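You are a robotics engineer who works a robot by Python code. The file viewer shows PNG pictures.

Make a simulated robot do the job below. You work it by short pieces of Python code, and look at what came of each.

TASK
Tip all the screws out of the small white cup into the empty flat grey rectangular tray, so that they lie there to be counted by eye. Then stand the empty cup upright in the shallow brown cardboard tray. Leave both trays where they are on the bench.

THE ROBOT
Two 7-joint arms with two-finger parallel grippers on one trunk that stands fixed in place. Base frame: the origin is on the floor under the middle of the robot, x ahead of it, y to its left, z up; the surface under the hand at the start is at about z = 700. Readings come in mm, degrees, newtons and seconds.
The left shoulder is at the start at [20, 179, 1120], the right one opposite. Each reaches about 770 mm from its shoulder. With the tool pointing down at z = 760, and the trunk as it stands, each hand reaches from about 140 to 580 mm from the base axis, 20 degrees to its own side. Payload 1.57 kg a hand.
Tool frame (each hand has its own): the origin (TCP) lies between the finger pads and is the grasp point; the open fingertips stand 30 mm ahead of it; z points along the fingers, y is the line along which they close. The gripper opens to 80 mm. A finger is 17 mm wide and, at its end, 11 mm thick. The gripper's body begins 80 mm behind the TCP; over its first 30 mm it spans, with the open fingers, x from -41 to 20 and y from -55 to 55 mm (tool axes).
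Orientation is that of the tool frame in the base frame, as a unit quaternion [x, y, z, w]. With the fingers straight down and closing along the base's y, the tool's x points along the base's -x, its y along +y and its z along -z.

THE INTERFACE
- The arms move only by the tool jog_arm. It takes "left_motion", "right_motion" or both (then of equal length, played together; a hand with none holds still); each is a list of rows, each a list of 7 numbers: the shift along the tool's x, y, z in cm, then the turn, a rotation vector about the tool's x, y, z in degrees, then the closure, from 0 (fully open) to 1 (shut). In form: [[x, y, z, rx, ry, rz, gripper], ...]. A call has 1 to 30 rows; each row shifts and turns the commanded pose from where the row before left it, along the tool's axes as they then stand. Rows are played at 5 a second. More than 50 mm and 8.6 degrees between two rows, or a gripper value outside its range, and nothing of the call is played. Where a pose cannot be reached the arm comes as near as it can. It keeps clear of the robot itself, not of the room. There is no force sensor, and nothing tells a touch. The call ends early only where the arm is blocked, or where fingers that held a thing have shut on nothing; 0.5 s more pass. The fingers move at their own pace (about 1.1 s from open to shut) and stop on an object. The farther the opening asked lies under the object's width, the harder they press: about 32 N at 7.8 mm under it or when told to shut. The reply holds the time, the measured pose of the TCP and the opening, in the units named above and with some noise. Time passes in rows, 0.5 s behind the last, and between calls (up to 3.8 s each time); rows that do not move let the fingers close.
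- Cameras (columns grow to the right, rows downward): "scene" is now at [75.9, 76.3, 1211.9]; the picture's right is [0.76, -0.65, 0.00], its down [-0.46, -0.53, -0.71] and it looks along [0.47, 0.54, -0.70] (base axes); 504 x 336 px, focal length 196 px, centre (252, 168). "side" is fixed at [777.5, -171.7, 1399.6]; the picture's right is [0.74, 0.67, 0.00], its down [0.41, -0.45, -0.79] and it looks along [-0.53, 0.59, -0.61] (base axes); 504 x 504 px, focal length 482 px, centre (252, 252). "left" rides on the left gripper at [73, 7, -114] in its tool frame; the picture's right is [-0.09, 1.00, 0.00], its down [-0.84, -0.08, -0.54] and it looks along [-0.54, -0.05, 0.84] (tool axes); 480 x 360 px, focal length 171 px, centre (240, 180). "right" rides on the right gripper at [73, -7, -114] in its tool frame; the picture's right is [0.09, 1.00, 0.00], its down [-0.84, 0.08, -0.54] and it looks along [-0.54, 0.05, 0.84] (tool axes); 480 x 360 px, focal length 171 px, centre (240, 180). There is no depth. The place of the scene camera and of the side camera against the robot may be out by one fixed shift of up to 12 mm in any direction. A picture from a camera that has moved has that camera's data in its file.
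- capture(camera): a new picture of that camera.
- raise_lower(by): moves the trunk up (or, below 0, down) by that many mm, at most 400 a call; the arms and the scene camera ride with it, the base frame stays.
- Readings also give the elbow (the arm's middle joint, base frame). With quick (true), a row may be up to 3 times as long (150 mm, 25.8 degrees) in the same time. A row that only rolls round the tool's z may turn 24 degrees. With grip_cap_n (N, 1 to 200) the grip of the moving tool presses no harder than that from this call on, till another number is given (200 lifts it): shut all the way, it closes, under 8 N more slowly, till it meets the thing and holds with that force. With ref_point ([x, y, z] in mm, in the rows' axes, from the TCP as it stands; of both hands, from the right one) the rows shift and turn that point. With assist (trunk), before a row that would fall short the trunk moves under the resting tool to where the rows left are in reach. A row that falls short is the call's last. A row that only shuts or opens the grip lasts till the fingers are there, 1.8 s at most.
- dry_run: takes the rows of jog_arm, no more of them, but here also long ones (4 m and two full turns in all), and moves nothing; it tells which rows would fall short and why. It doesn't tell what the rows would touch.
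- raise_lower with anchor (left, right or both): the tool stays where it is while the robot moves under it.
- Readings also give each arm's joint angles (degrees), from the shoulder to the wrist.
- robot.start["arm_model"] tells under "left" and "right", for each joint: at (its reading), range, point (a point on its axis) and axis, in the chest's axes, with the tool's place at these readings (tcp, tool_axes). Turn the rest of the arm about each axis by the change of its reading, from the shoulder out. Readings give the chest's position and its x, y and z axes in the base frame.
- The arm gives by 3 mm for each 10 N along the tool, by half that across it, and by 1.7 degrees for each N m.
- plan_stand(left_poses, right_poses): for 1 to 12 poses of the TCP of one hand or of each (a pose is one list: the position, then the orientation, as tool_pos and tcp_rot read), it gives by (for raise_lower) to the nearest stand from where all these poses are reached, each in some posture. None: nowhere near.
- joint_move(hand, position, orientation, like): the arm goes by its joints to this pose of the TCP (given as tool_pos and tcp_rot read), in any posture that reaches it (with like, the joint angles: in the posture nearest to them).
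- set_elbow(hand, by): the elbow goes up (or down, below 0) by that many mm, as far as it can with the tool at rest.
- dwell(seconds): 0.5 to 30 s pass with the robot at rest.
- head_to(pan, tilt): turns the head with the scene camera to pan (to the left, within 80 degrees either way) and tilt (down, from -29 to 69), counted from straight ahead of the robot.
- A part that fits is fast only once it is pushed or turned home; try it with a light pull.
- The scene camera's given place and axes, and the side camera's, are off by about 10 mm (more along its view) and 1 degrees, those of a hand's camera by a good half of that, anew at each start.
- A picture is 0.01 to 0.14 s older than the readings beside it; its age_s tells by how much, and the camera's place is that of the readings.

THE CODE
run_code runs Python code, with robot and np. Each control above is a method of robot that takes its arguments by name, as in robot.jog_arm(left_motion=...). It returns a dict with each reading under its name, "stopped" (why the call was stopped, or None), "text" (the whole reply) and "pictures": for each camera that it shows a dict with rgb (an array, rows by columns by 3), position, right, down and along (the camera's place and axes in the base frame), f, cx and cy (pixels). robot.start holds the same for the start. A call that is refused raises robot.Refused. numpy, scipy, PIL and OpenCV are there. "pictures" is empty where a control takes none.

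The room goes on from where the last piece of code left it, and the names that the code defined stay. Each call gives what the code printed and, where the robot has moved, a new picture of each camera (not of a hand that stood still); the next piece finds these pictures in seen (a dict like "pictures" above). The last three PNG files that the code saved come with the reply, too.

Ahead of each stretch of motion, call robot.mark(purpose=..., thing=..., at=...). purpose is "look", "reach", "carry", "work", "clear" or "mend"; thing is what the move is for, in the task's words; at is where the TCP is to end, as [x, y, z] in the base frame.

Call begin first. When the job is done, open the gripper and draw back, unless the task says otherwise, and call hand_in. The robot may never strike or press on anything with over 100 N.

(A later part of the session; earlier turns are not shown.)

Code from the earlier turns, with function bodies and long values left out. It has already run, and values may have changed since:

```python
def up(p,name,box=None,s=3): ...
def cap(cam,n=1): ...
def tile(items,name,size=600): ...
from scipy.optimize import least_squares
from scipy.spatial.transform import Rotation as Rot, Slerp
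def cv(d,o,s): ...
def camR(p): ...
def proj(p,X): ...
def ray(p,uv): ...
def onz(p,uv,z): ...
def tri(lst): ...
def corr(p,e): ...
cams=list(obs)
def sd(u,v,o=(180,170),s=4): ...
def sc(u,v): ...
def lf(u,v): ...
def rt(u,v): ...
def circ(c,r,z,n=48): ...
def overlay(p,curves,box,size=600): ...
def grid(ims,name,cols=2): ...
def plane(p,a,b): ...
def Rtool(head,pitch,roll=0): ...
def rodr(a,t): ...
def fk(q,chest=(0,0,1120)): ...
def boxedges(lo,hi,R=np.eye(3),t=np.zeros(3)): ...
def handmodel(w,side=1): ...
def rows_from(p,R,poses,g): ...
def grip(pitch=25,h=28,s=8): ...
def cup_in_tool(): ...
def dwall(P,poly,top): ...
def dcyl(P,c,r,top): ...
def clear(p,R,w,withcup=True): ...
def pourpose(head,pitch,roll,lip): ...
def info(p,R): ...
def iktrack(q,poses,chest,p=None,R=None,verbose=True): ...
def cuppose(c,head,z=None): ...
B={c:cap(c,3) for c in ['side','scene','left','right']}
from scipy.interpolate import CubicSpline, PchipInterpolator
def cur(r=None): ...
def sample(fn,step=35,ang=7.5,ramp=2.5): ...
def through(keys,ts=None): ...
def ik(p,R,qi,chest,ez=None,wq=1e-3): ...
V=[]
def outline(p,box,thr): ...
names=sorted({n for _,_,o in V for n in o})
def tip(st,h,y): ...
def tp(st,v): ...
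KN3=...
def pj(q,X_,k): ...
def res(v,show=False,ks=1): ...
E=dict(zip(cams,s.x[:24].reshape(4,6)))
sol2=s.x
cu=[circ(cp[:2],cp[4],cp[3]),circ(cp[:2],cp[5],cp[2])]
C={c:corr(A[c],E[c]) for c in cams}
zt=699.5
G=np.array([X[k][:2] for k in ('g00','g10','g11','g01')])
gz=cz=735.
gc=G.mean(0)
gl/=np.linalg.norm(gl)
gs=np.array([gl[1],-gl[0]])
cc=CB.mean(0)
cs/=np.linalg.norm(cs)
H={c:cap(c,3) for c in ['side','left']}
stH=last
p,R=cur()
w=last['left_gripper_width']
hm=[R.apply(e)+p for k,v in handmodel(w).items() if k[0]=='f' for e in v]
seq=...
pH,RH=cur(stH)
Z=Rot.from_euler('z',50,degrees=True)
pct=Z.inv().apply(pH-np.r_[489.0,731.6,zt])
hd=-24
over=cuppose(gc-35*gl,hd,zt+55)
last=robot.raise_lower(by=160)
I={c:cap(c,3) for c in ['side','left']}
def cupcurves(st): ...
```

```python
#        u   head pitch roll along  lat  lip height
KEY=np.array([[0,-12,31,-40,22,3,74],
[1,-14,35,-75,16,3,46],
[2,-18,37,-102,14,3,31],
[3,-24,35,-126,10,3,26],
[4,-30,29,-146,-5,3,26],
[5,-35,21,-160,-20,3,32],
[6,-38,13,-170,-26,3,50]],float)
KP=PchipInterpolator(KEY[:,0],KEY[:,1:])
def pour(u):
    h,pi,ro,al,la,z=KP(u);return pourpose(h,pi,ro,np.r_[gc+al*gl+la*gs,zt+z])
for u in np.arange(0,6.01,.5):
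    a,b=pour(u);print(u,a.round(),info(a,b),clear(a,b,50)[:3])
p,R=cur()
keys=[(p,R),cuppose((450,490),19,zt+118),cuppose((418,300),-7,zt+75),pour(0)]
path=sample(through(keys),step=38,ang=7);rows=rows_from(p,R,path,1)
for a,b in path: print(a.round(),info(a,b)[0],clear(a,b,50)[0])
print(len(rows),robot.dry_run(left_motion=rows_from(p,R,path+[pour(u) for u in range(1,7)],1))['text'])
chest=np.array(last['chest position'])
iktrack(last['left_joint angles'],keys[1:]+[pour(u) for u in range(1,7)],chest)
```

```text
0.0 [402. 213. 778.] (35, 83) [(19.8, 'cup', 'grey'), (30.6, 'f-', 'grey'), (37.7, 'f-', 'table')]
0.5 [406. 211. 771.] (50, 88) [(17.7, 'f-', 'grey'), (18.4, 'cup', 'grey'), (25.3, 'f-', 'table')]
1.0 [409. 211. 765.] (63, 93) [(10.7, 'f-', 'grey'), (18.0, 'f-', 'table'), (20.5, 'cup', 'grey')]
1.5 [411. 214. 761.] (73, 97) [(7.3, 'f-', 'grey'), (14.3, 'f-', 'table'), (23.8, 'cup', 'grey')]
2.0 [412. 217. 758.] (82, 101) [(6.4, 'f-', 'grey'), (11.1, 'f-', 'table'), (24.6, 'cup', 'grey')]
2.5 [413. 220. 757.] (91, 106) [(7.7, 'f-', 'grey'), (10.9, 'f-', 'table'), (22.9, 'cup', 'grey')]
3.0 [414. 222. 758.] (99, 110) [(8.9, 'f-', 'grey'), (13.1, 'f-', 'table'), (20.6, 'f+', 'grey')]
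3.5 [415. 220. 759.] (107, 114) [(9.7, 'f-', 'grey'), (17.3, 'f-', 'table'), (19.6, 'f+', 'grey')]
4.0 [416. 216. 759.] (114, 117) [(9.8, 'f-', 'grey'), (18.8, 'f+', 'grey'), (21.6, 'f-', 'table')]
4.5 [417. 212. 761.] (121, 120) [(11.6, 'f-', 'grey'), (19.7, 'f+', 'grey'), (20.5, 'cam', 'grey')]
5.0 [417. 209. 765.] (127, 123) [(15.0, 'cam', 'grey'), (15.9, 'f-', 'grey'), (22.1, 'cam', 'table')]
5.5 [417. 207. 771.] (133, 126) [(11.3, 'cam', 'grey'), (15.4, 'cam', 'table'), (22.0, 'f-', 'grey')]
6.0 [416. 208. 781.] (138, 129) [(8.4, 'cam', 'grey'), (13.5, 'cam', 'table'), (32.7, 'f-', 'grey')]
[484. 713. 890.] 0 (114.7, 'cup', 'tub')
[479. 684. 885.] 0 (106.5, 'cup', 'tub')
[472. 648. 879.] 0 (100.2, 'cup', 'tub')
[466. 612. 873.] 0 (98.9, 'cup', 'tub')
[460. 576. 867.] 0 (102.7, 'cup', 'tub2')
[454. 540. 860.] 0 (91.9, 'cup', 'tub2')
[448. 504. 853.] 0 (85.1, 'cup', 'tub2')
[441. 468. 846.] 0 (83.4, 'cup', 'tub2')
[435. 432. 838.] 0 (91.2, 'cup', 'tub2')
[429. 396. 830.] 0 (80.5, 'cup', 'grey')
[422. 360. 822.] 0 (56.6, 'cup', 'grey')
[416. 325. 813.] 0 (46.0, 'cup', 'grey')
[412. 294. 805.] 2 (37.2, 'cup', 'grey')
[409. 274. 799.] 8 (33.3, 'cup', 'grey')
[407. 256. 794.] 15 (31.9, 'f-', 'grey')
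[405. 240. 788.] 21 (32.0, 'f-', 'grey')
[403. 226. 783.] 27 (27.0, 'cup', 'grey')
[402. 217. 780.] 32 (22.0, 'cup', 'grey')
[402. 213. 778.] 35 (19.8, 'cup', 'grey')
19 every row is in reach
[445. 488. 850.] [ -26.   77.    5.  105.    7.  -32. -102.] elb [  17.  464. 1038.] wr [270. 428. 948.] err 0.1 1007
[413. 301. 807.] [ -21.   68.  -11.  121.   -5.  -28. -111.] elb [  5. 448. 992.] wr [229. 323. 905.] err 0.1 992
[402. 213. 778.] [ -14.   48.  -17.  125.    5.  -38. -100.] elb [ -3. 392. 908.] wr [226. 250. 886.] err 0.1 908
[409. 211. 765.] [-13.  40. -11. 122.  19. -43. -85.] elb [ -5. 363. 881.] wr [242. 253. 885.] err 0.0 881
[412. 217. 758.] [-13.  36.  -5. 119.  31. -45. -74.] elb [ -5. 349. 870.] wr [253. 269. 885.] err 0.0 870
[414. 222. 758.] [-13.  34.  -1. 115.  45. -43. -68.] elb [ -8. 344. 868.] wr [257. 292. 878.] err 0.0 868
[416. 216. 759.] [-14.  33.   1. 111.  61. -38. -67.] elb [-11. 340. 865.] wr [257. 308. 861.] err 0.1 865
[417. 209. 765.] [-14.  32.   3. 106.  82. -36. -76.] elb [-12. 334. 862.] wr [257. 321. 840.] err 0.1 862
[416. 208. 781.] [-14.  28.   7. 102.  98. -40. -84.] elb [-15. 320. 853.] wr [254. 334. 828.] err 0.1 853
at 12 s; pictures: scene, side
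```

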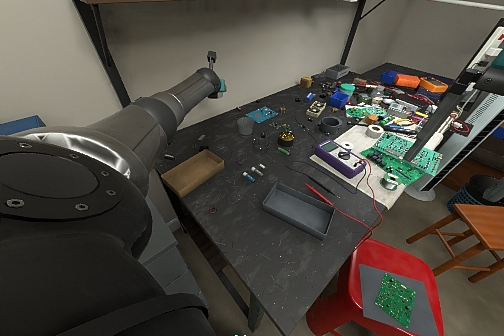

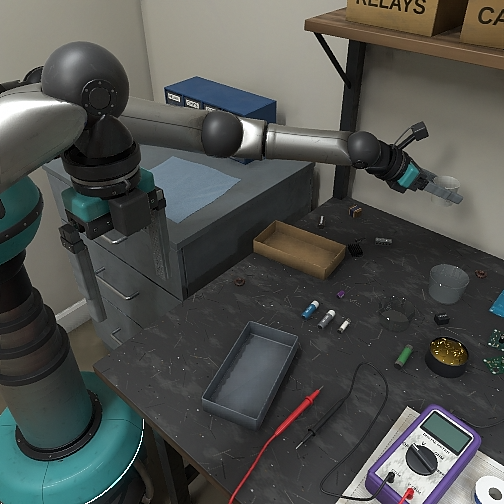

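```python
KEY[:,6]=[76,50,36,29,28,34,54];KEY[:,5]=4
KP=PchipInterpolator(KEY[:,0],KEY[:,1:])
p,R=cur()
keys=[(p,R),cuppose((450,490),19,zt+118),cuppose((418,300),-7,zt+77),pour(0)]
path=sample(through(keys),step=35,ang=7,ramp=3);rows=rows_from(p,R,path,1)
robot.mark(purpose='carry',thing='small white cup with screws, to the grey tray',at=[float(x) for x in pour(0)[0]])
last=robot.jog_arm(left_motion=rows);print(last['text']);print(pour(0)[0],pour(0)[1].as_quat())
def rect(poly,z): 
    q=np.c_[np.vstack([poly,poly[:1]]),np.full(5,z)];return np.vstack([np.linspace(a,b,12) for a,b in zip(q,q[1:])])
def look(ov=True):
    J={c:cap(c,3) for c in cams};cv_=cupcurves(last)+[rect(G,gz)] if ov else []
    overlay(corr(J['left'],E['left']),cv_,(0,0,480,360),1440).save('a.png')
    grid([overlay(corr(J['side'],E['side']),cv_,(165,285,325,445),700),overlay(corr(J['right'],E['right']),cv_,(265,55,375,165),700),overlay(corr(J['scene'],E['scene']),cv_,(235,155,345,265),700)],'b.png')
    return J
J0=look();stJ0=last
```

```text
clock: 17.1
left_tool_pos: [401.7, 213.9, 778.8]
left_tcp_rot: [0.845, 0.209, 0.442, 0.216]
left_gripper_width: 50.0
left_joint angles: [-14.7, 48.0, -15.9, 124.5, 5.9, -38.0, -101.1]
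left_elbow: [-8.3, 389.4, 910.4]
right_tool_pos: [399.1, 35.7, 1056.1]
right_tcp_rot: [0.0, 1.0, 0.001, 0.0]
right_gripper_width: 79.8
right_joint angles: [98.4, 8.6, -70.2, 81.0, -84.6, 112.0, -105.1]
right_elbow: [307.6, -197.1, 1160.7]
left joints allow a turn about the tool's z of: [120.0, -160.0]
trunk travel left (down, up): [-163.0, 407.0]
chest position: [-0.8, 0.6, 1110.3]
chest axes: [[1.0, 0.0, 0.0], [0.0, 1.0, 0.0], [0.0, 0.0, 1.0]]
head pan, tilt: [49.2, 44.7]
[402.96393687 213.15562297 780.095077  ] [0.84450241 0.2105581  0.44258736 0.21586428]
at 17 s; pictures: scene, left, side, a.png, b.png
```

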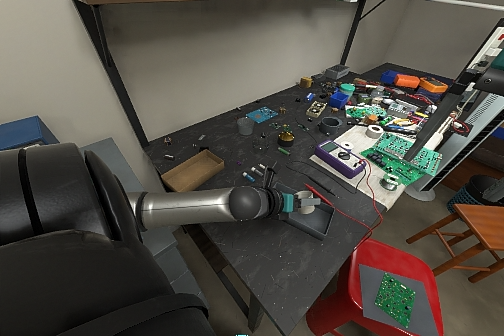

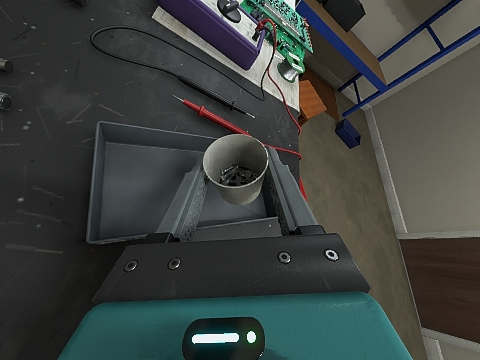

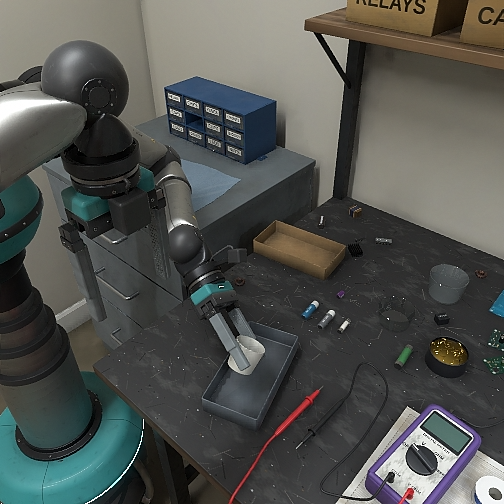

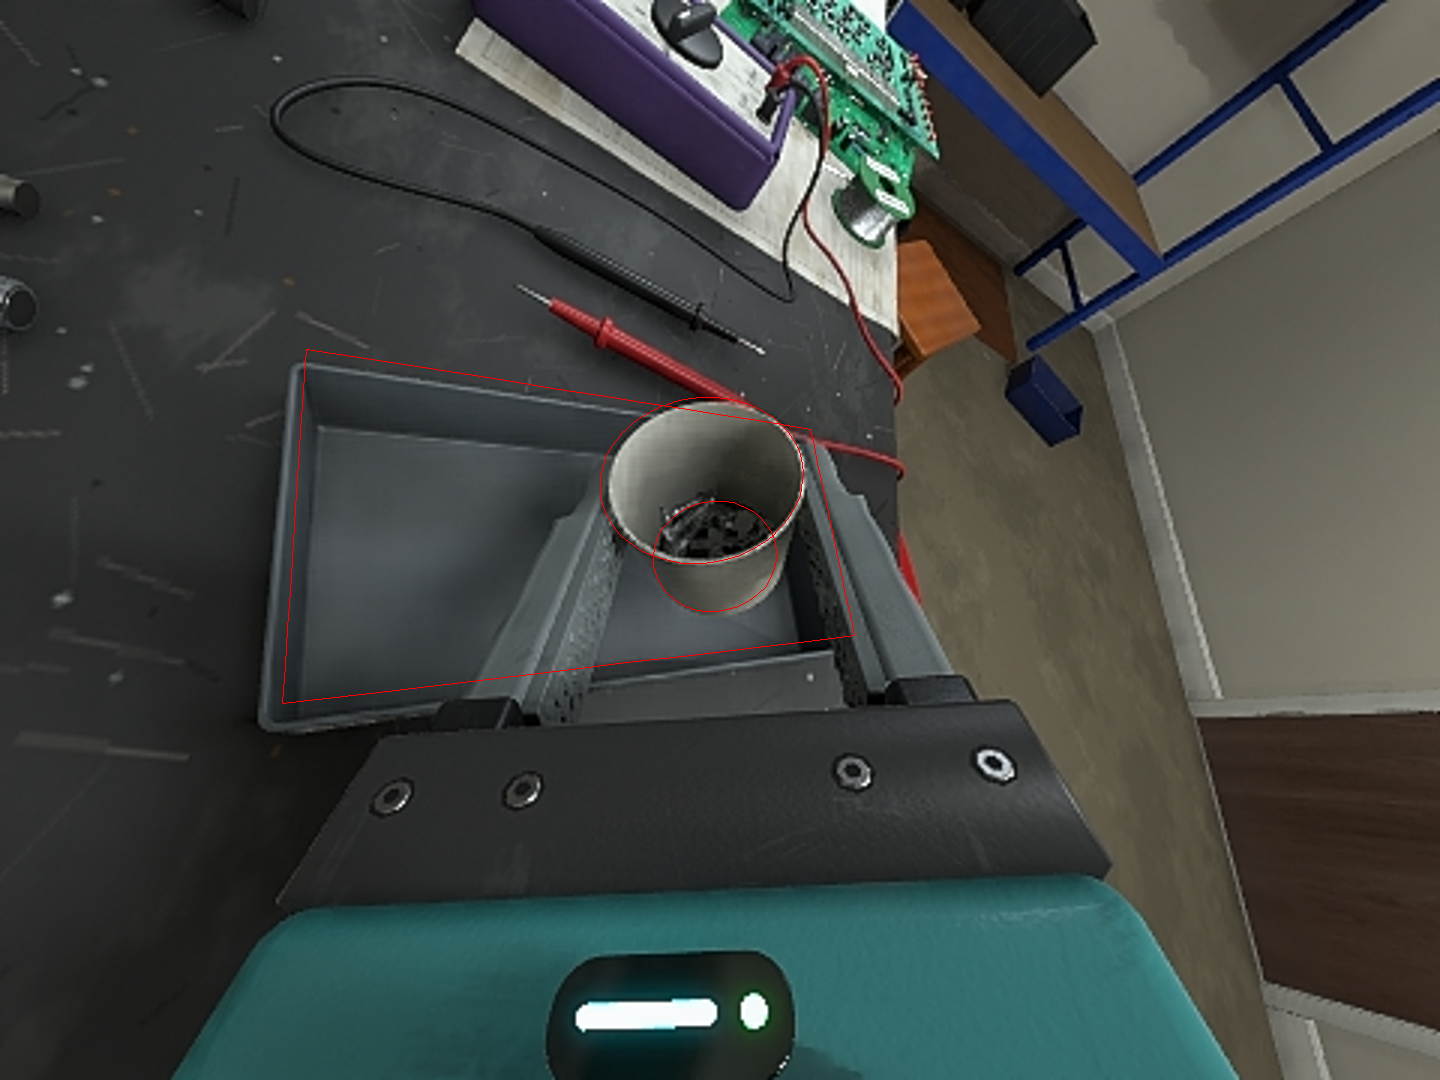

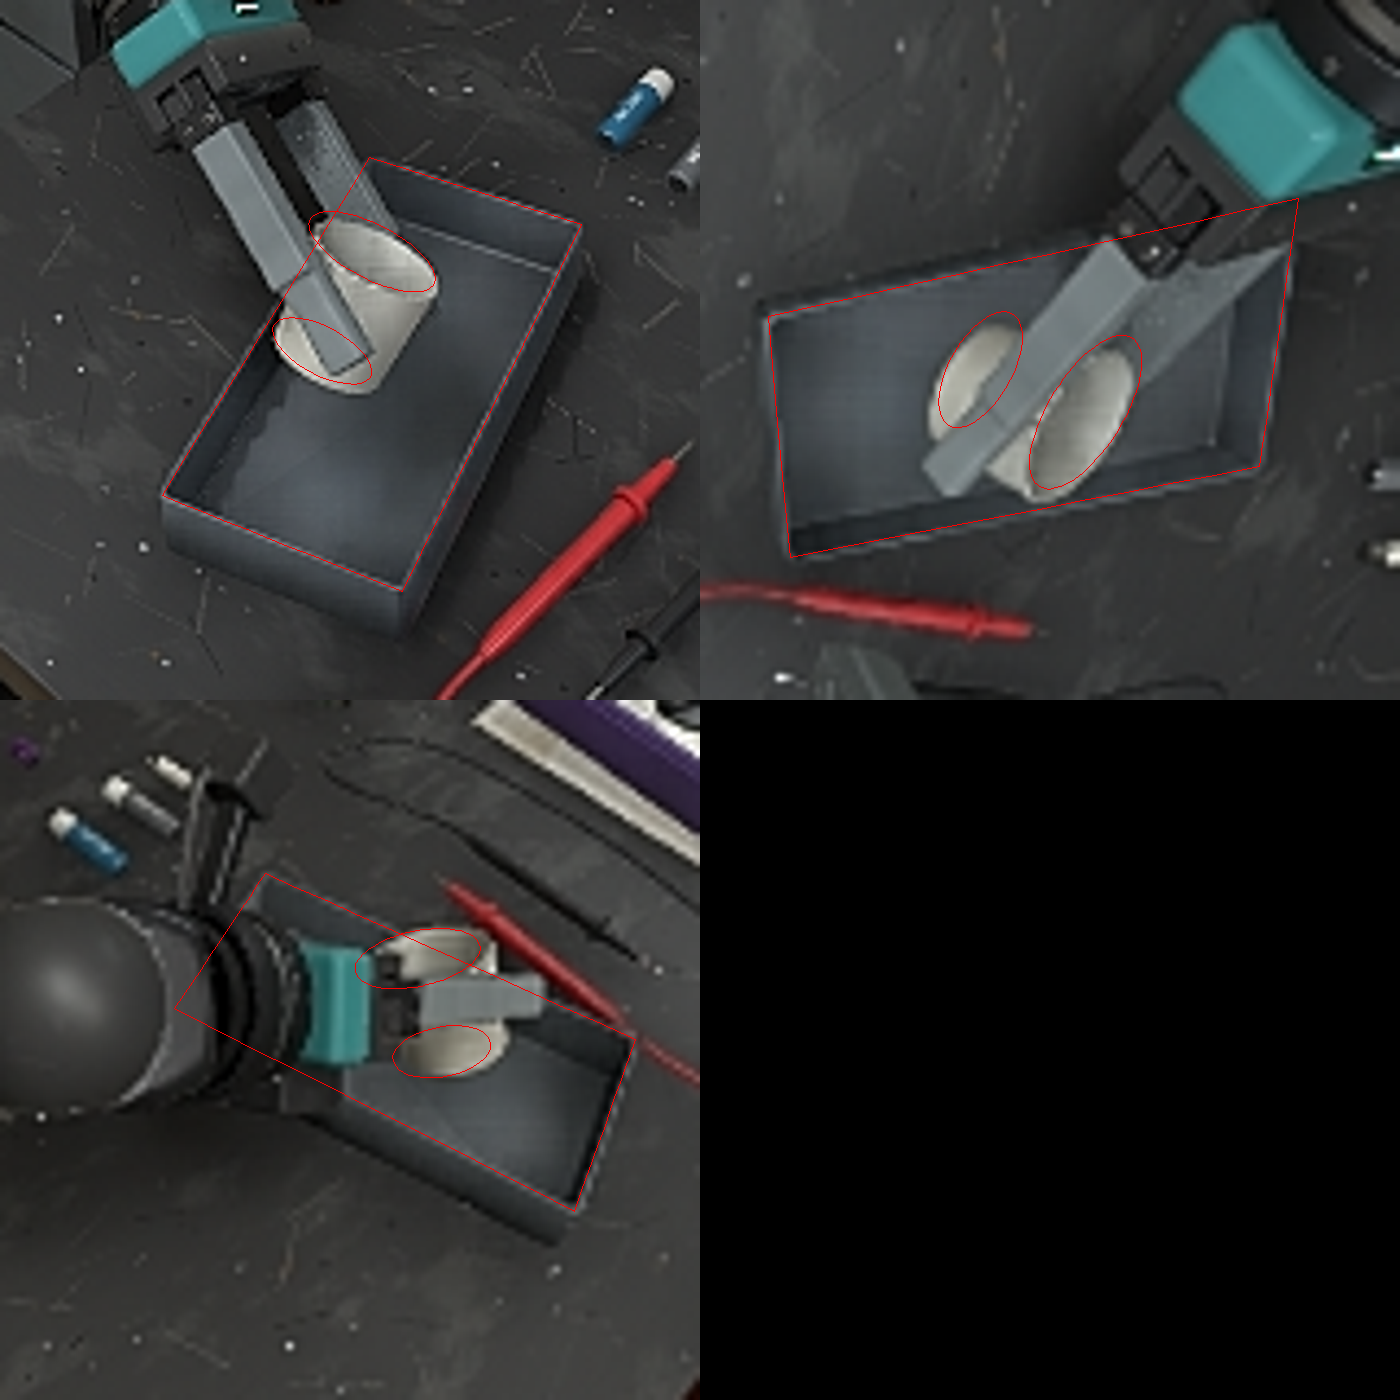

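```python
V.append(('left',J0['left'],cv(dict(g11=(295,366),g01=(263,727)),(0,0),3)))
rc_=cupcurves(stJ0)[0][:-1].mean(0)
KN3+=[('side',J0['side'],rc_,(165+375/4.375,285+261/4.375)),('right',J0['right'],rc_,(265+(1081-700)/6.364,55+422/6.364)),('scene',J0['scene'],rc_,(235+434/6.364,155+(956-700)/6.364))]*3
s=least_squares(res,sol2,loss='soft_l1',kwargs=dict(ks=1e-3),x_scale='jac');res(s.x,True,1e-3)
E=dict(zip(cams,s.x[:24].reshape(4,6)));cp=s.x[24:30];X=dict(zip(names,s.x[38:].reshape(-1,3)));sol3=s.x
print(s.cost,len(s.fun),cp.round(1))
for c in cams: print(c,E[c].round(2))
print({n:X[n].round(1).tolist() for n in names})
G=np.array([X[k][:2] for k in ('g00','g10','g11','g01')]);CB=np.array([X[k][:2] for k in ('c00','c10','c11','c01')])
gc=G.mean(0);gl=(G[2]+G[3]-G[0]-G[1]);gl/=np.linalg.norm(gl);gs=np.array([gl[1],-gl[0]]);cc=CB.mean(0);cs=CB[2]+CB[3]-CB[0]-CB[1];cs/=np.linalg.norm(cs)
print(gc,cc)
_=look()
for u in np.arange(0,6.01,.5):
    a,b=pour(u);print(u,a.round(),info(a,b),clear(a,b,50)[:3])
```

```text
side 0.42 [('g10', [-0.9, 0.2]), ('rel', [1.9, -0.3])]
scene 0.27 []
left 0.24 []
right 0.31 []
left 0.34 [('t2', [-0.0, 1.1])]
right 0.3 []
scene 0.28 []
left 0.15 []
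left 0.14 []
sil side -0.0 0.17
sil left -0.12 0.41
sil left 0.05 0.54
sil left 0.08 0.24
sil scene -0.1 0.19
kn side [-0.2  0.4]
kn side [-0.7  0.7]
kn side [ 1.8 -0.2]
kn side [1.2 0.4]
kn side [-0.4  0.4]
kn side [-0.5 -0.2]
kn side [ 0.3 -1.1]
kn right [-0.5  0.7]
kn scene [-1.2 -0.2]
kn side [ 0.3 -1.1]
kn right [-0.5  0.7]
kn scene [-1.2 -0.2]
kn side [ 0.3 -1.1]
kn right [-0.5  0.7]
kn scene [-1.2 -0.2]
kn left [-1.7  0.7]
kn left [-3.5  0.8]
kn left [-1.2  1.9]
89.72599759853043 396 [490.3 730.9 700.1 746.4  26.5  20.8]
side [-5.1  -5.43  0.67 -0.66 -0.25  0.62]
scene [ 1.97 -9.18 -5.18 -0.08  1.84 -0.58]
left [ 3.24  5.27 -7.65 -0.03  0.17 -0.15]
right [  4.99  -3.61 -10.41  -1.35  -0.98  -0.55]
{'bc': [388.2, 438.4, 709.5], 'c00': [170.9, 493.6, 733.8], 'c01': [158.4, 592.1, 734.4], 'c10': [356.7, 517.6, 735.0], 'c11': [345.6, 615.6, 735.5], 'fu': [465.6, 428.9, 706.7], 'g00': [392.4, 118.8, 734.4], 'g01': [335.6, 297.2, 734.4], 'g10': [485.6, 147.7, 734.0], 'g11': [428.5, 326.5, 734.6], 'gc': [428.2, 438.3, 709.7], 'gf': [589.9, 434.1, 710.7], 'p0': [662.2, 658.8, 702.9], 'p1': [663.9, 758.5, 701.6], 'p2': [807.2, 761.0, 700.4], 'p3': [805.0, 660.4, 701.2], 'pur': [410.8, 499.9, 706.1], 'rel': [602.0, 569.1, 718.9], 't2': [605.4, 758.2, 705.7], 'tor': [221.3, 390.6, 704.5]}
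[410.52762781 222.54905811] [257.88840603 554.72806327]
0.0 [399. 215. 780.] (35, 83) [(22.0, 'cup', 'grey'), (32.7, 'f-', 'grey'), (39.7, 'f-', 'table')]
0.5 [403. 213. 774.] (50, 88) [(20.6, 'f-', 'grey'), (21.0, 'cup', 'grey'), (28.4, 'f-', 'table')]
1.0 [406. 213. 769.] (63, 93) [(13.9, 'f-', 'grey'), (22.0, 'f-', 'table'), (23.3, 'cup', 'grey')]
1.5 [408. 216. 766.] (73, 97) [(11.0, 'f-', 'grey'), (19.2, 'f-', 'table'), (26.9, 'cup', 'grey')]
2.0 [410. 219. 763.] (82, 101) [(10.5, 'f-', 'grey'), (16.1, 'f-', 'table'), (26.0, 'cup', 'grey')]
2.5 [410. 222. 761.] (91, 106) [(11.6, 'f-', 'grey'), (14.9, 'f-', 'table'), (23.6, 'cup', 'grey')]
3.0 [411. 224. 761.] (99, 110) [(12.0, 'f-', 'grey'), (16.1, 'f-', 'table'), (22.5, 'cup', 'grey')]
3.5 [412. 222. 761.] (107, 114) [(11.6, 'f-', 'grey'), (19.6, 'f-', 'table'), (21.1, 'f+', 'grey')]
4.0 [413. 218. 761.] (114, 117) [(11.8, 'f-', 'grey'), (20.0, 'f+', 'grey'), (22.9, 'cup', 'grey')]
4.5 [414. 214. 763.] (121, 120) [(13.8, 'f-', 'grey'), (19.7, 'cam', 'grey'), (21.0, 'f+', 'grey')]
5.0 [414. 210. 767.] (127, 123) [(14.3, 'cam', 'grey'), (18.0, 'f-', 'grey'), (24.1, 'cam', 'table')]
5.5 [414. 209. 774.] (133, 126) [(10.6, 'cam', 'grey'), (18.1, 'cam', 'table'), (24.8, 'f-', 'grey')]
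6.0 [412. 209. 785.] (138, 129) [(7.6, 'cam', 'grey'), (17.5, 'cam', 'table'), (36.8, 'f-', 'grey')]
at 17 s; pictures: a.png, b.png
```

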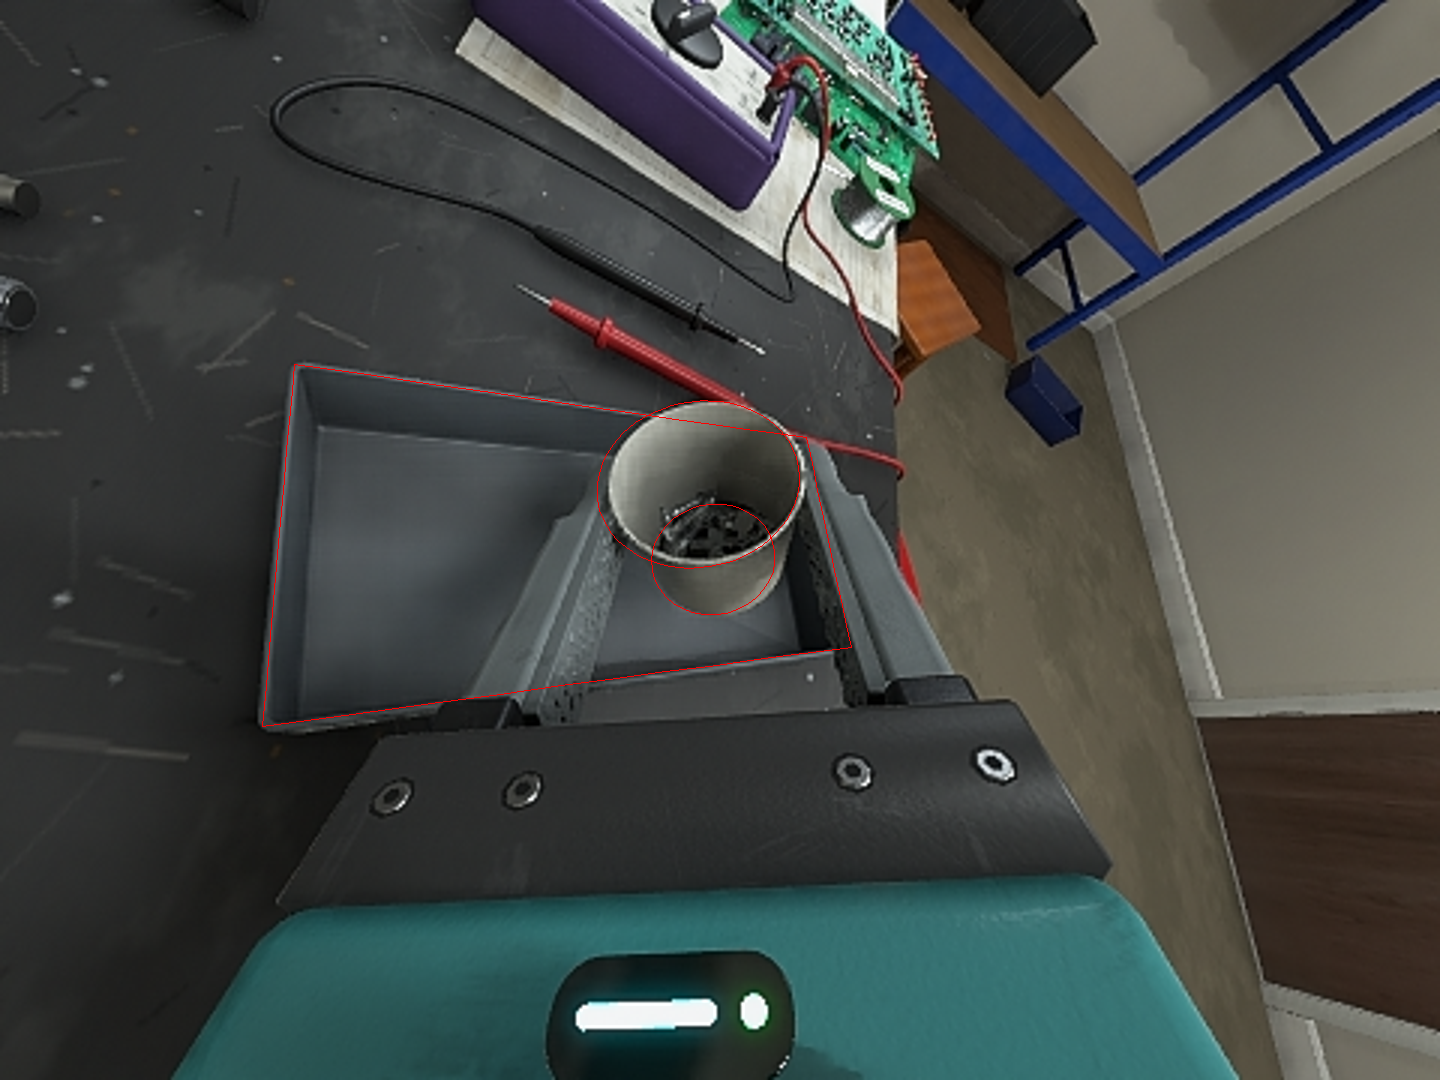

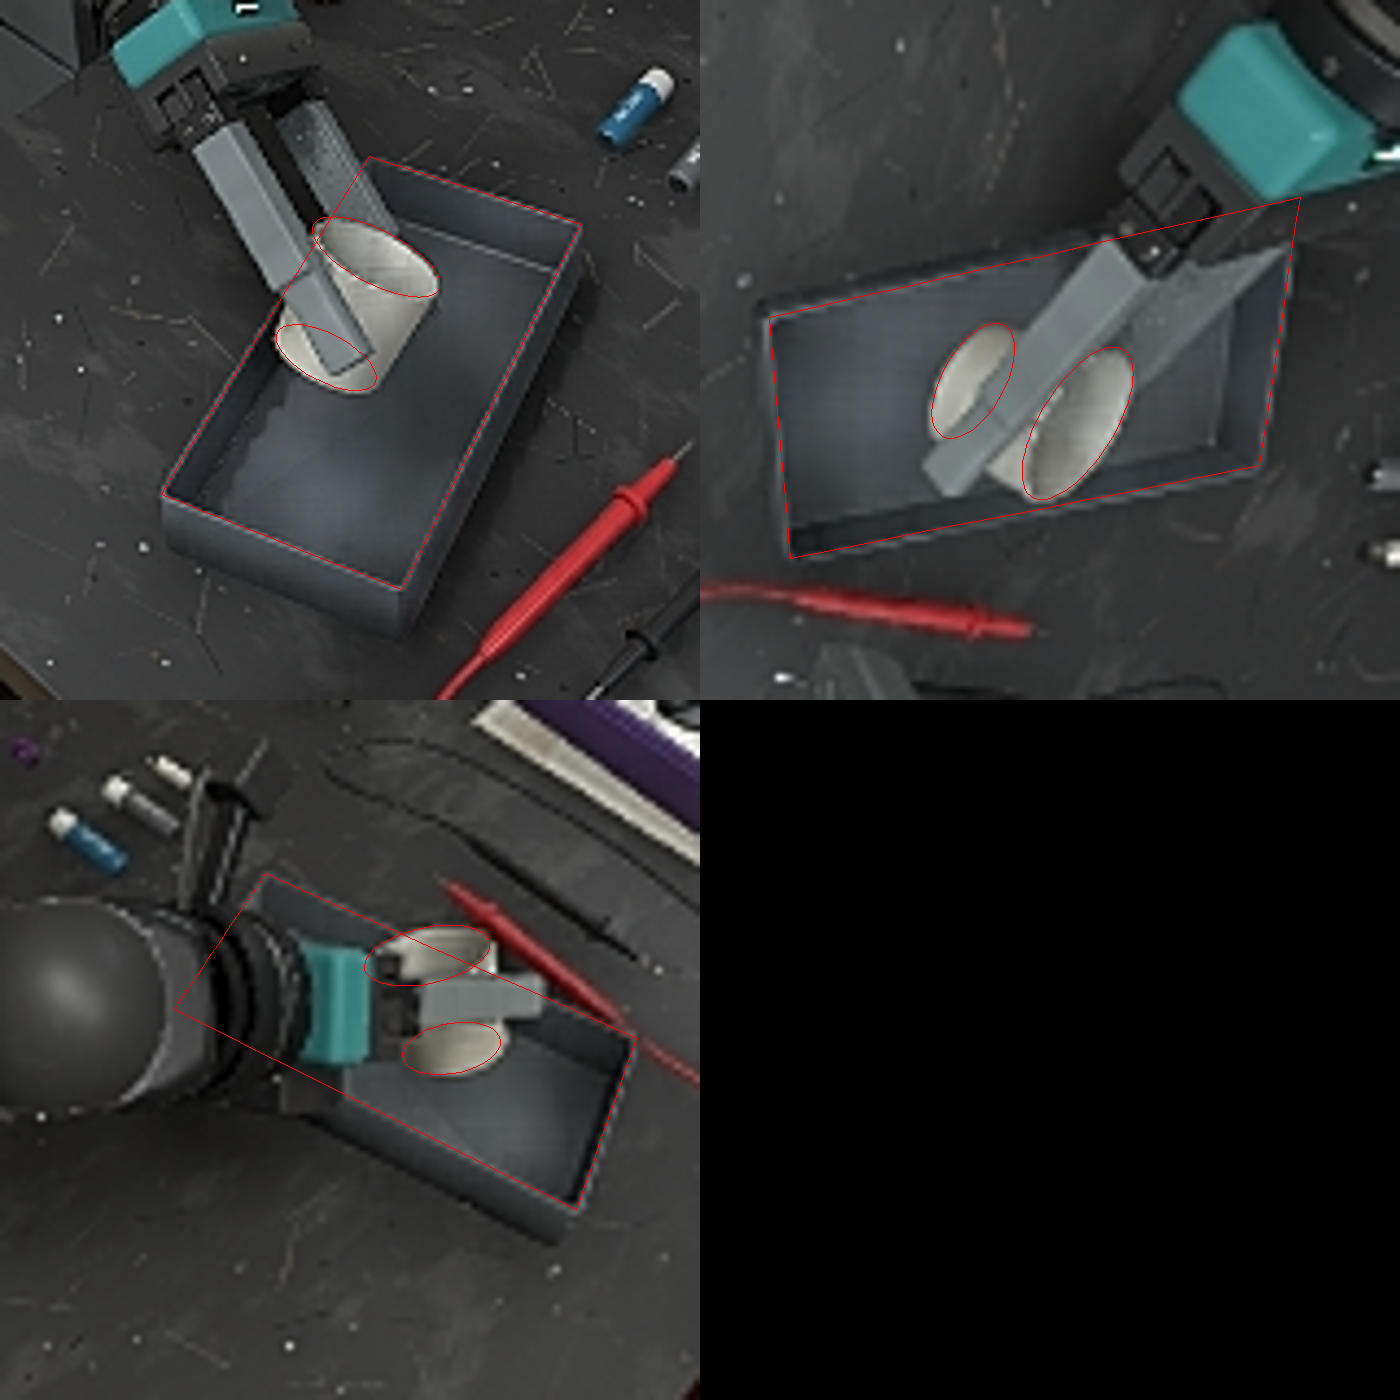

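```python
KEY[:,4]=[20,21,23,19,-3,-22,-28];KP=PchipInterpolator(KEY[:,0],KEY[:,1:])
p,R=cur();off=p-pour(0)[0]
us=np.r_[0.1,0.27,0.46,0.66,0.87,1.1,1.33,1.56,1.78,1.98,2.16,2.32,np.linspace(2.46,4.2,16)]
path=[(pour(u)[0]+off*max(0,1-u),pour(u)[1]) for u in us];rows=rows_from(p,R,path,1)
print(np.round([np.linalg.norm(x[3:6]) for x in rows],1),min(clear(a,b,50)[0] for a,b in path))
t=robot.dry_run(left_motion=rows)['text'];print(t)
if t=='every row is in reach':
    robot.mark(purpose='work',thing='tip the screws from the small white cup into the grey tray',at=[float(x) for x in path[-1][0]])
    last=robot.jog_arm(left_motion=rows);print(last['text']);print(path[-1][0],info(*cur()))
    J1=look(False);stJ1=last
```

```text
[4.  6.3 6.8 6.7 6.6 6.7 6.2 5.7 5.2 4.6 4.1 3.5 3.  2.5 2.4 2.4 2.3 2.2
 2.2 2.3 2.2 2.2 2.2 2.1 2.1 2.  1.9 1.8] (10.4, 'f-', 'grey')
every row is in reach
clock: 23.1
left_tool_pos: [414.4, 217.3, 763.2]
left_tcp_rot: [0.44, 0.732, 0.0, 0.521]
left_gripper_width: 49.5
left_joint angles: [-14.8, 33.6, 2.0, 109.9, 66.2, -36.7, -69.2]
left_elbow: [-12.7, 343.0, 869.3]
right_tool_pos: [399.1, 35.7, 1056.1]
right_tcp_rot: [0.0, 1.0, 0.001, 0.0]
right_gripper_width: 79.8
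right_joint angles: [98.4, 8.6, -70.1, 80.9, -84.6, 112.0, -105.1]
right_elbow: [305.9, -196.5, 1162.0]
left joints allow a turn about the tool's z of: [270.0, -220.0]
trunk travel left (down, up): [-163.0, 407.0]
chest position: [-0.8, 0.6, 1109.8]
chest axes: [[1.0, 0.0, 0.0], [0.0, 1.0, 0.0], [0.0, 0.0, 1.0]]
head pan, tilt: [49.2, 44.7]
[413.31193127 217.19441719 761.80773571] (117, 118)
at 23 s; pictures: scene, left, side, a.png, b.png
```

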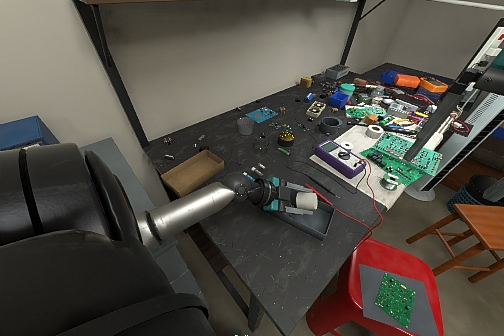

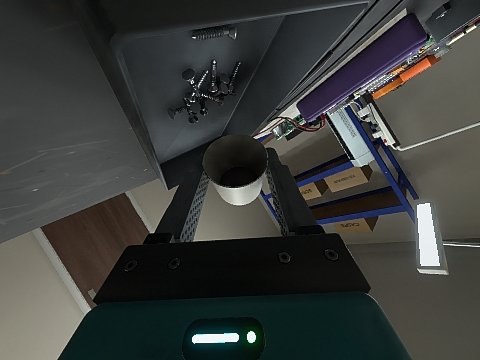

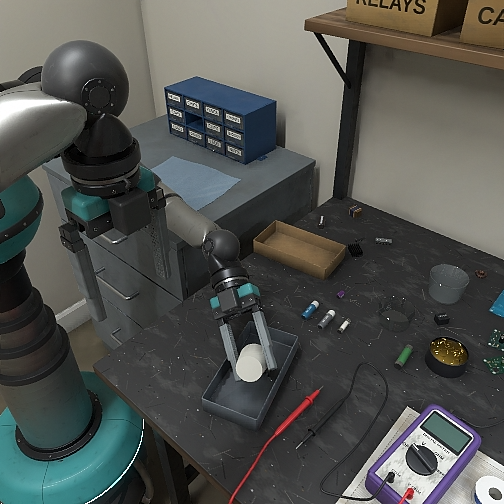

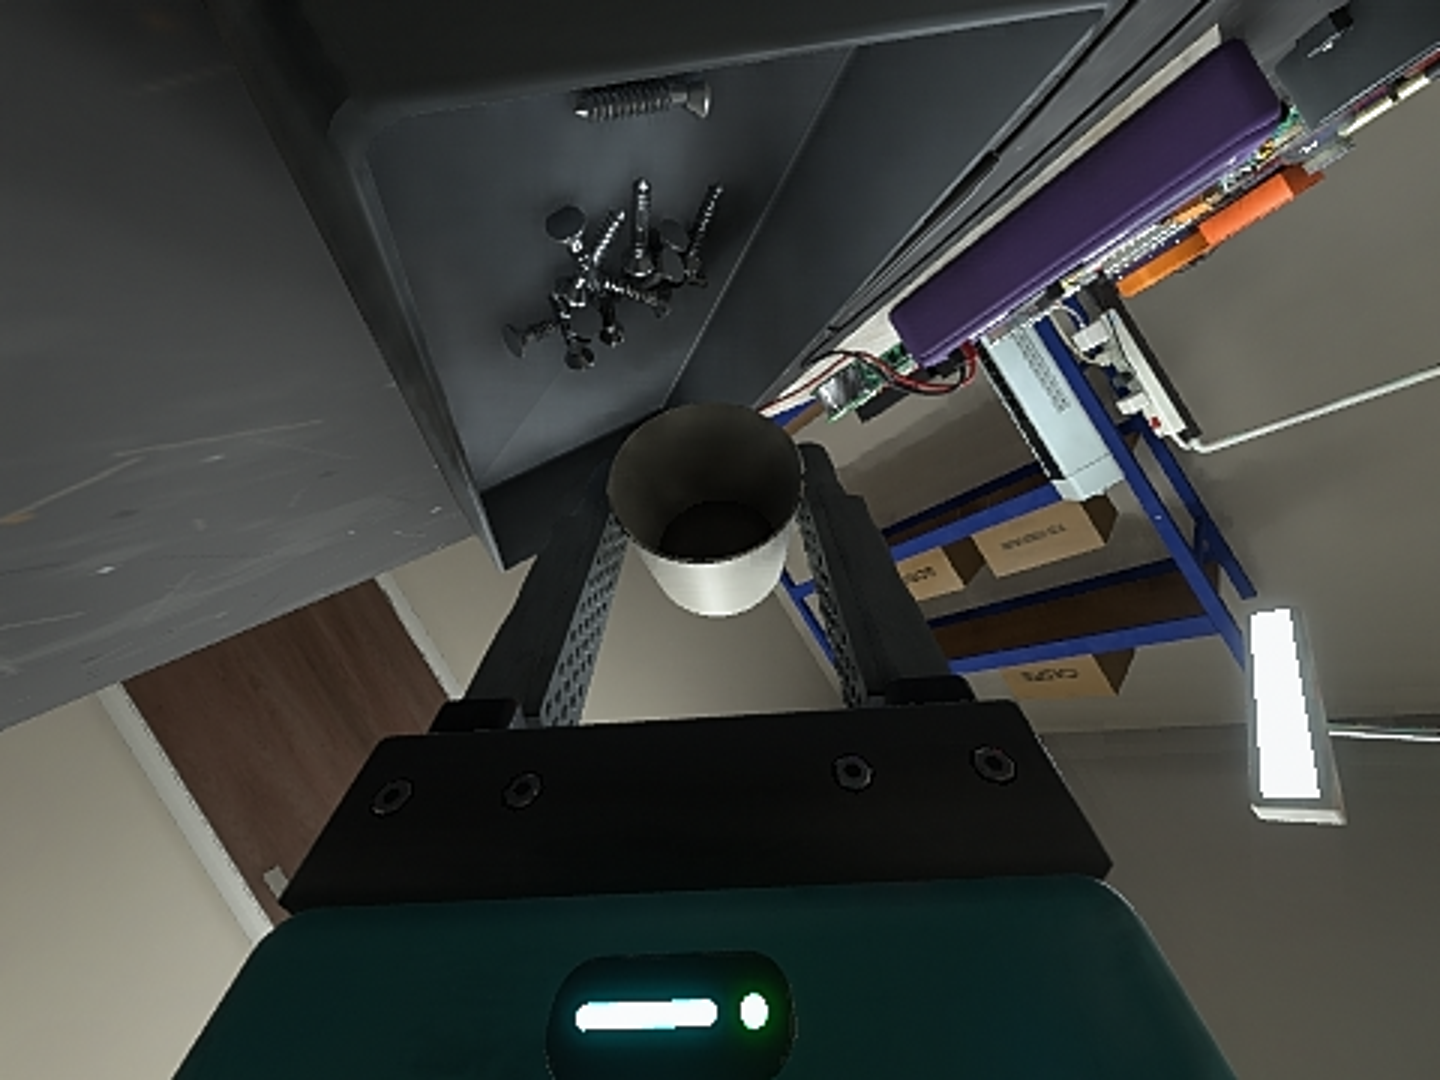

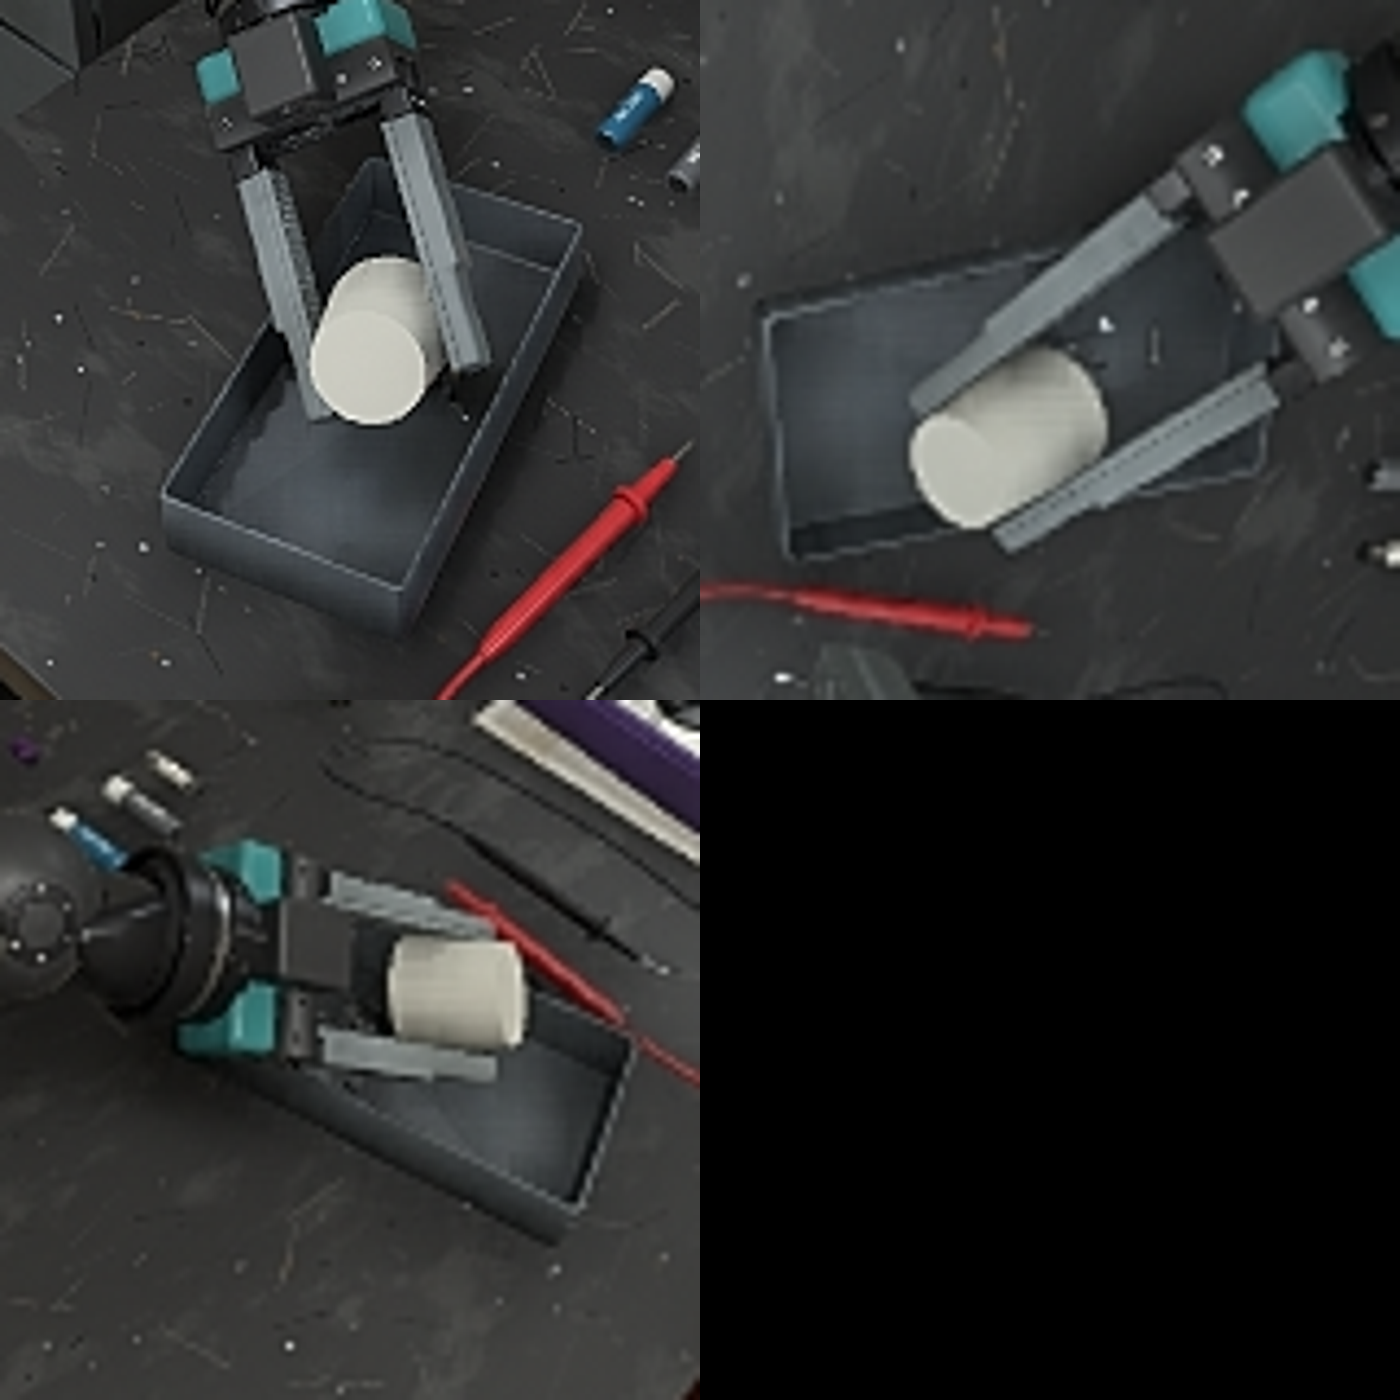

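```python
L=cap('left',10)
g=(255*np.clip(L['rgb']/110.,0,1)**0.6).astype(np.uint8)
tile([({'rgb':g},(195,125,280,210)),({'rgb':(255*np.clip(L['rgb']/170.,0,1)**0.8).astype(np.uint8)},(145,15,265,135))],'a.png',800)
```

```text
at 23 s; pictures: a.png
```

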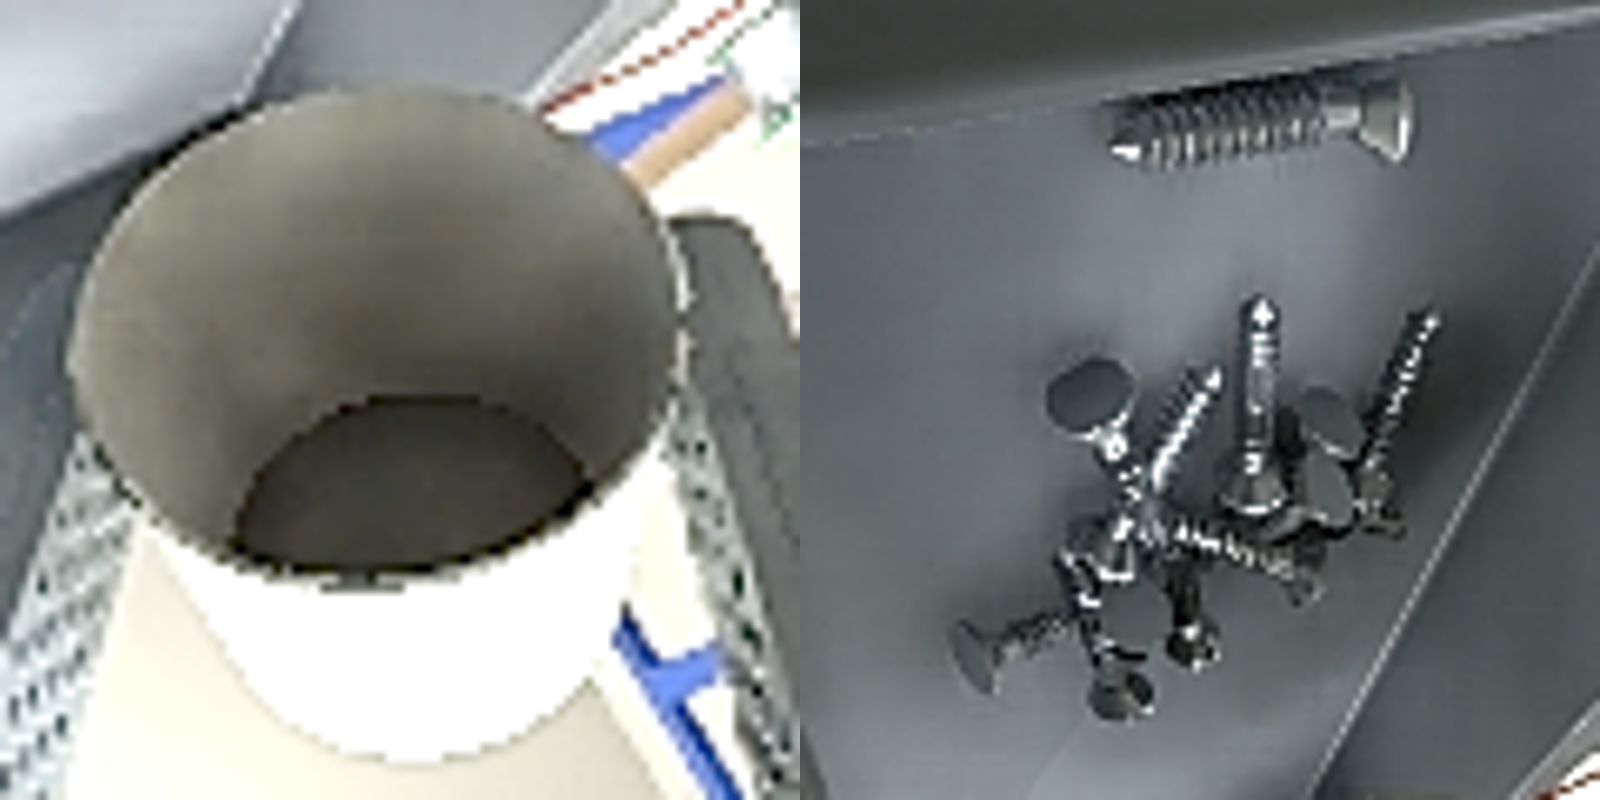

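```python
p,R=cur();h0,pi0,ro0=KP(4.2)[:3]
hp=95;spot=cc+4*cs+8*np.array([cs[1],-cs[0]])
ph,Rh=cuppose(spot,hp,zt+50)
K2=np.array([[0,*p,h0,pi0,ro0],[0.16,411,232,802,h0+8,29,ro0+22],[0.45,378,345,826,20,28,-72],[0.78,300,505,812,78,28,-10],[0.92,ph[0]+3,ph[1]-5,796,hp-1,28,0],[1,*ph,hp,28,0]])
P2=PchipInterpolator(K2[:,0],K2[:,1:])
fn=lambda t:(P2(t)[:3],Rtool(*P2(t)[3:]))
path=sample(fn,step=35,ang=7.8,ramp=2.5);rows=rows_from(p,R,path,1)
for (a,b),x in zip(path,rows): print(a.round(),info(a,b)[0],np.linalg.norm(x[:3]).round(1),np.linalg.norm(x[3:6]).round(1),clear(a,b,50)[0])
pd,_=cuppose(spot,hp,zt+2)
ext=[(pd,Rh),(pd-50*Rh.as_matrix()[:,2]+[0,0,90],Rh)]
print(len(rows),robot.dry_run(left_motion=rows_from(p,R,path+ext,1))['text'],clear(pd,Rh,80)[:4])
iktrack(last['left_joint angles'],path[2::3]+path[-1:]+ext,chest)
```

```text
[414. 218. 771.] 115 0.8 2.9 (19.8, 'f-', 'grey')
[413. 222. 785.] 111 1.5 5.9 (29.9, 'f-', 'grey')
[412. 229. 798.] 106 1.5 7.4 (39.9, 'f-', 'grey')
[410. 237. 806.] 101 1.2 7.4 (46.1, 'f-', 'grey')
[406. 251. 811.] 95 1.5 7.4 (50.7, 'f-', 'grey')
[402. 267. 816.] 89 1.7 7.4 (50.2, 'f-', 'grey')
[397. 284. 820.] 83 1.8 7.4 (49.3, 'f-', 'grey')
[392. 302. 823.] 77 1.9 7.4 (42.4, 'f-', 'grey')
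[386. 320. 825.] 71 1.9 7.4 (43.3, 'f-', 'grey')
[380. 338. 826.] 65 1.9 7.4 (51.5, 'f-', 'grey')
[374. 356. 826.] 59 1.9 7.4 (62.7, 'cup', 'grey')
[367. 374. 825.] 52 1.9 7.4 (73.3, 'cup', 'grey')
[359. 392. 824.] 45 2.0 7.4 (81.2, 'f-', 'table')
[350. 410. 823.] 39 2.0 7.4 (82.0, 'f-', 'table')
[341. 429. 822.] 32 2.1 7.4 (75.8, 'f-', 'card')
[332. 448. 820.] 26 2.2 7.4 (61.0, 'f-', 'card')
[321. 468. 817.] 19 2.3 7.4 (51.6, 'f-', 'card')
[310. 489. 815.] 13 2.4 7.4 (44.2, 'cup', 'card')
[297. 511. 811.] 8 2.6 7.4 (41.5, 'cup', 'card')
[281. 533. 805.] 3 2.8 7.4 (38.9, 'cup', 'card')
[268. 551. 794.] 0 2.5 5.3 (39.0, 'cup', 'card')
[266. 554. 782.] 0 1.3 0.7 (28.4, 'cup', 'card')
22 every row is in reach [(2.0, 'cup', 'table'), (11.5, 'f+', 'card'), (12.6, 'f+', 'table'), (12.6, 'f-', 'table')]
[412. 229. 798.] [-17.  36.   5. 120.  52. -41. -66.] elb [-20. 352. 875.] wr [245. 306. 900.] err 0.1 868
[402. 267. 816.] [-22.  33.   9. 127.  29. -43. -68.] elb [-43. 341. 872.] wr [220. 296. 917.] err 0.1 872
[386. 320. 825.] [-24.  28.  11. 132.   7. -51. -70.] elb [-57. 321. 863.] wr [204. 285. 924.] err 0.1 863
[367. 374. 825.] [-23.  27.  10. 132. -11. -62. -75.] elb [-53. 317. 860.] wr [207. 279. 924.] err 0.1 860
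[341. 429. 822.] [-20.  30.   8. 128. -22. -76. -82.] elb [-37. 330. 863.] wr [224. 286. 920.] err 0.1 860
[310. 489. 815.] [-14.  35.   7. 120. -25. -91. -91.] elb [-12. 348. 871.] wr [253. 312. 913.] err 0.1 864
[268. 551. 794.] [ -9.  37.   9. 105. -25. -99. -95.] elb [ 12. 357. 876.] wr [282. 366. 893.] err 0.1 871
[266. 554. 782.] [ -9.  36.   9. 102. -25. -98. -93.] elb [ 12. 355. 874.] wr [282. 370. 880.] err 0.1 874
[266. 554. 734.] [ -8.  33.   5.  94. -28. -91. -87.] elb [ 15. 343. 865.] wr [282. 370. 832.] err 0.1 865
[270. 510. 847.] [  -5.   35.    8.  116.  -29. -112. -103.] elb [ 27. 349. 870.] wr [286. 326. 946.] err 0.1 866
at 23 s; pictures: scene, side
```

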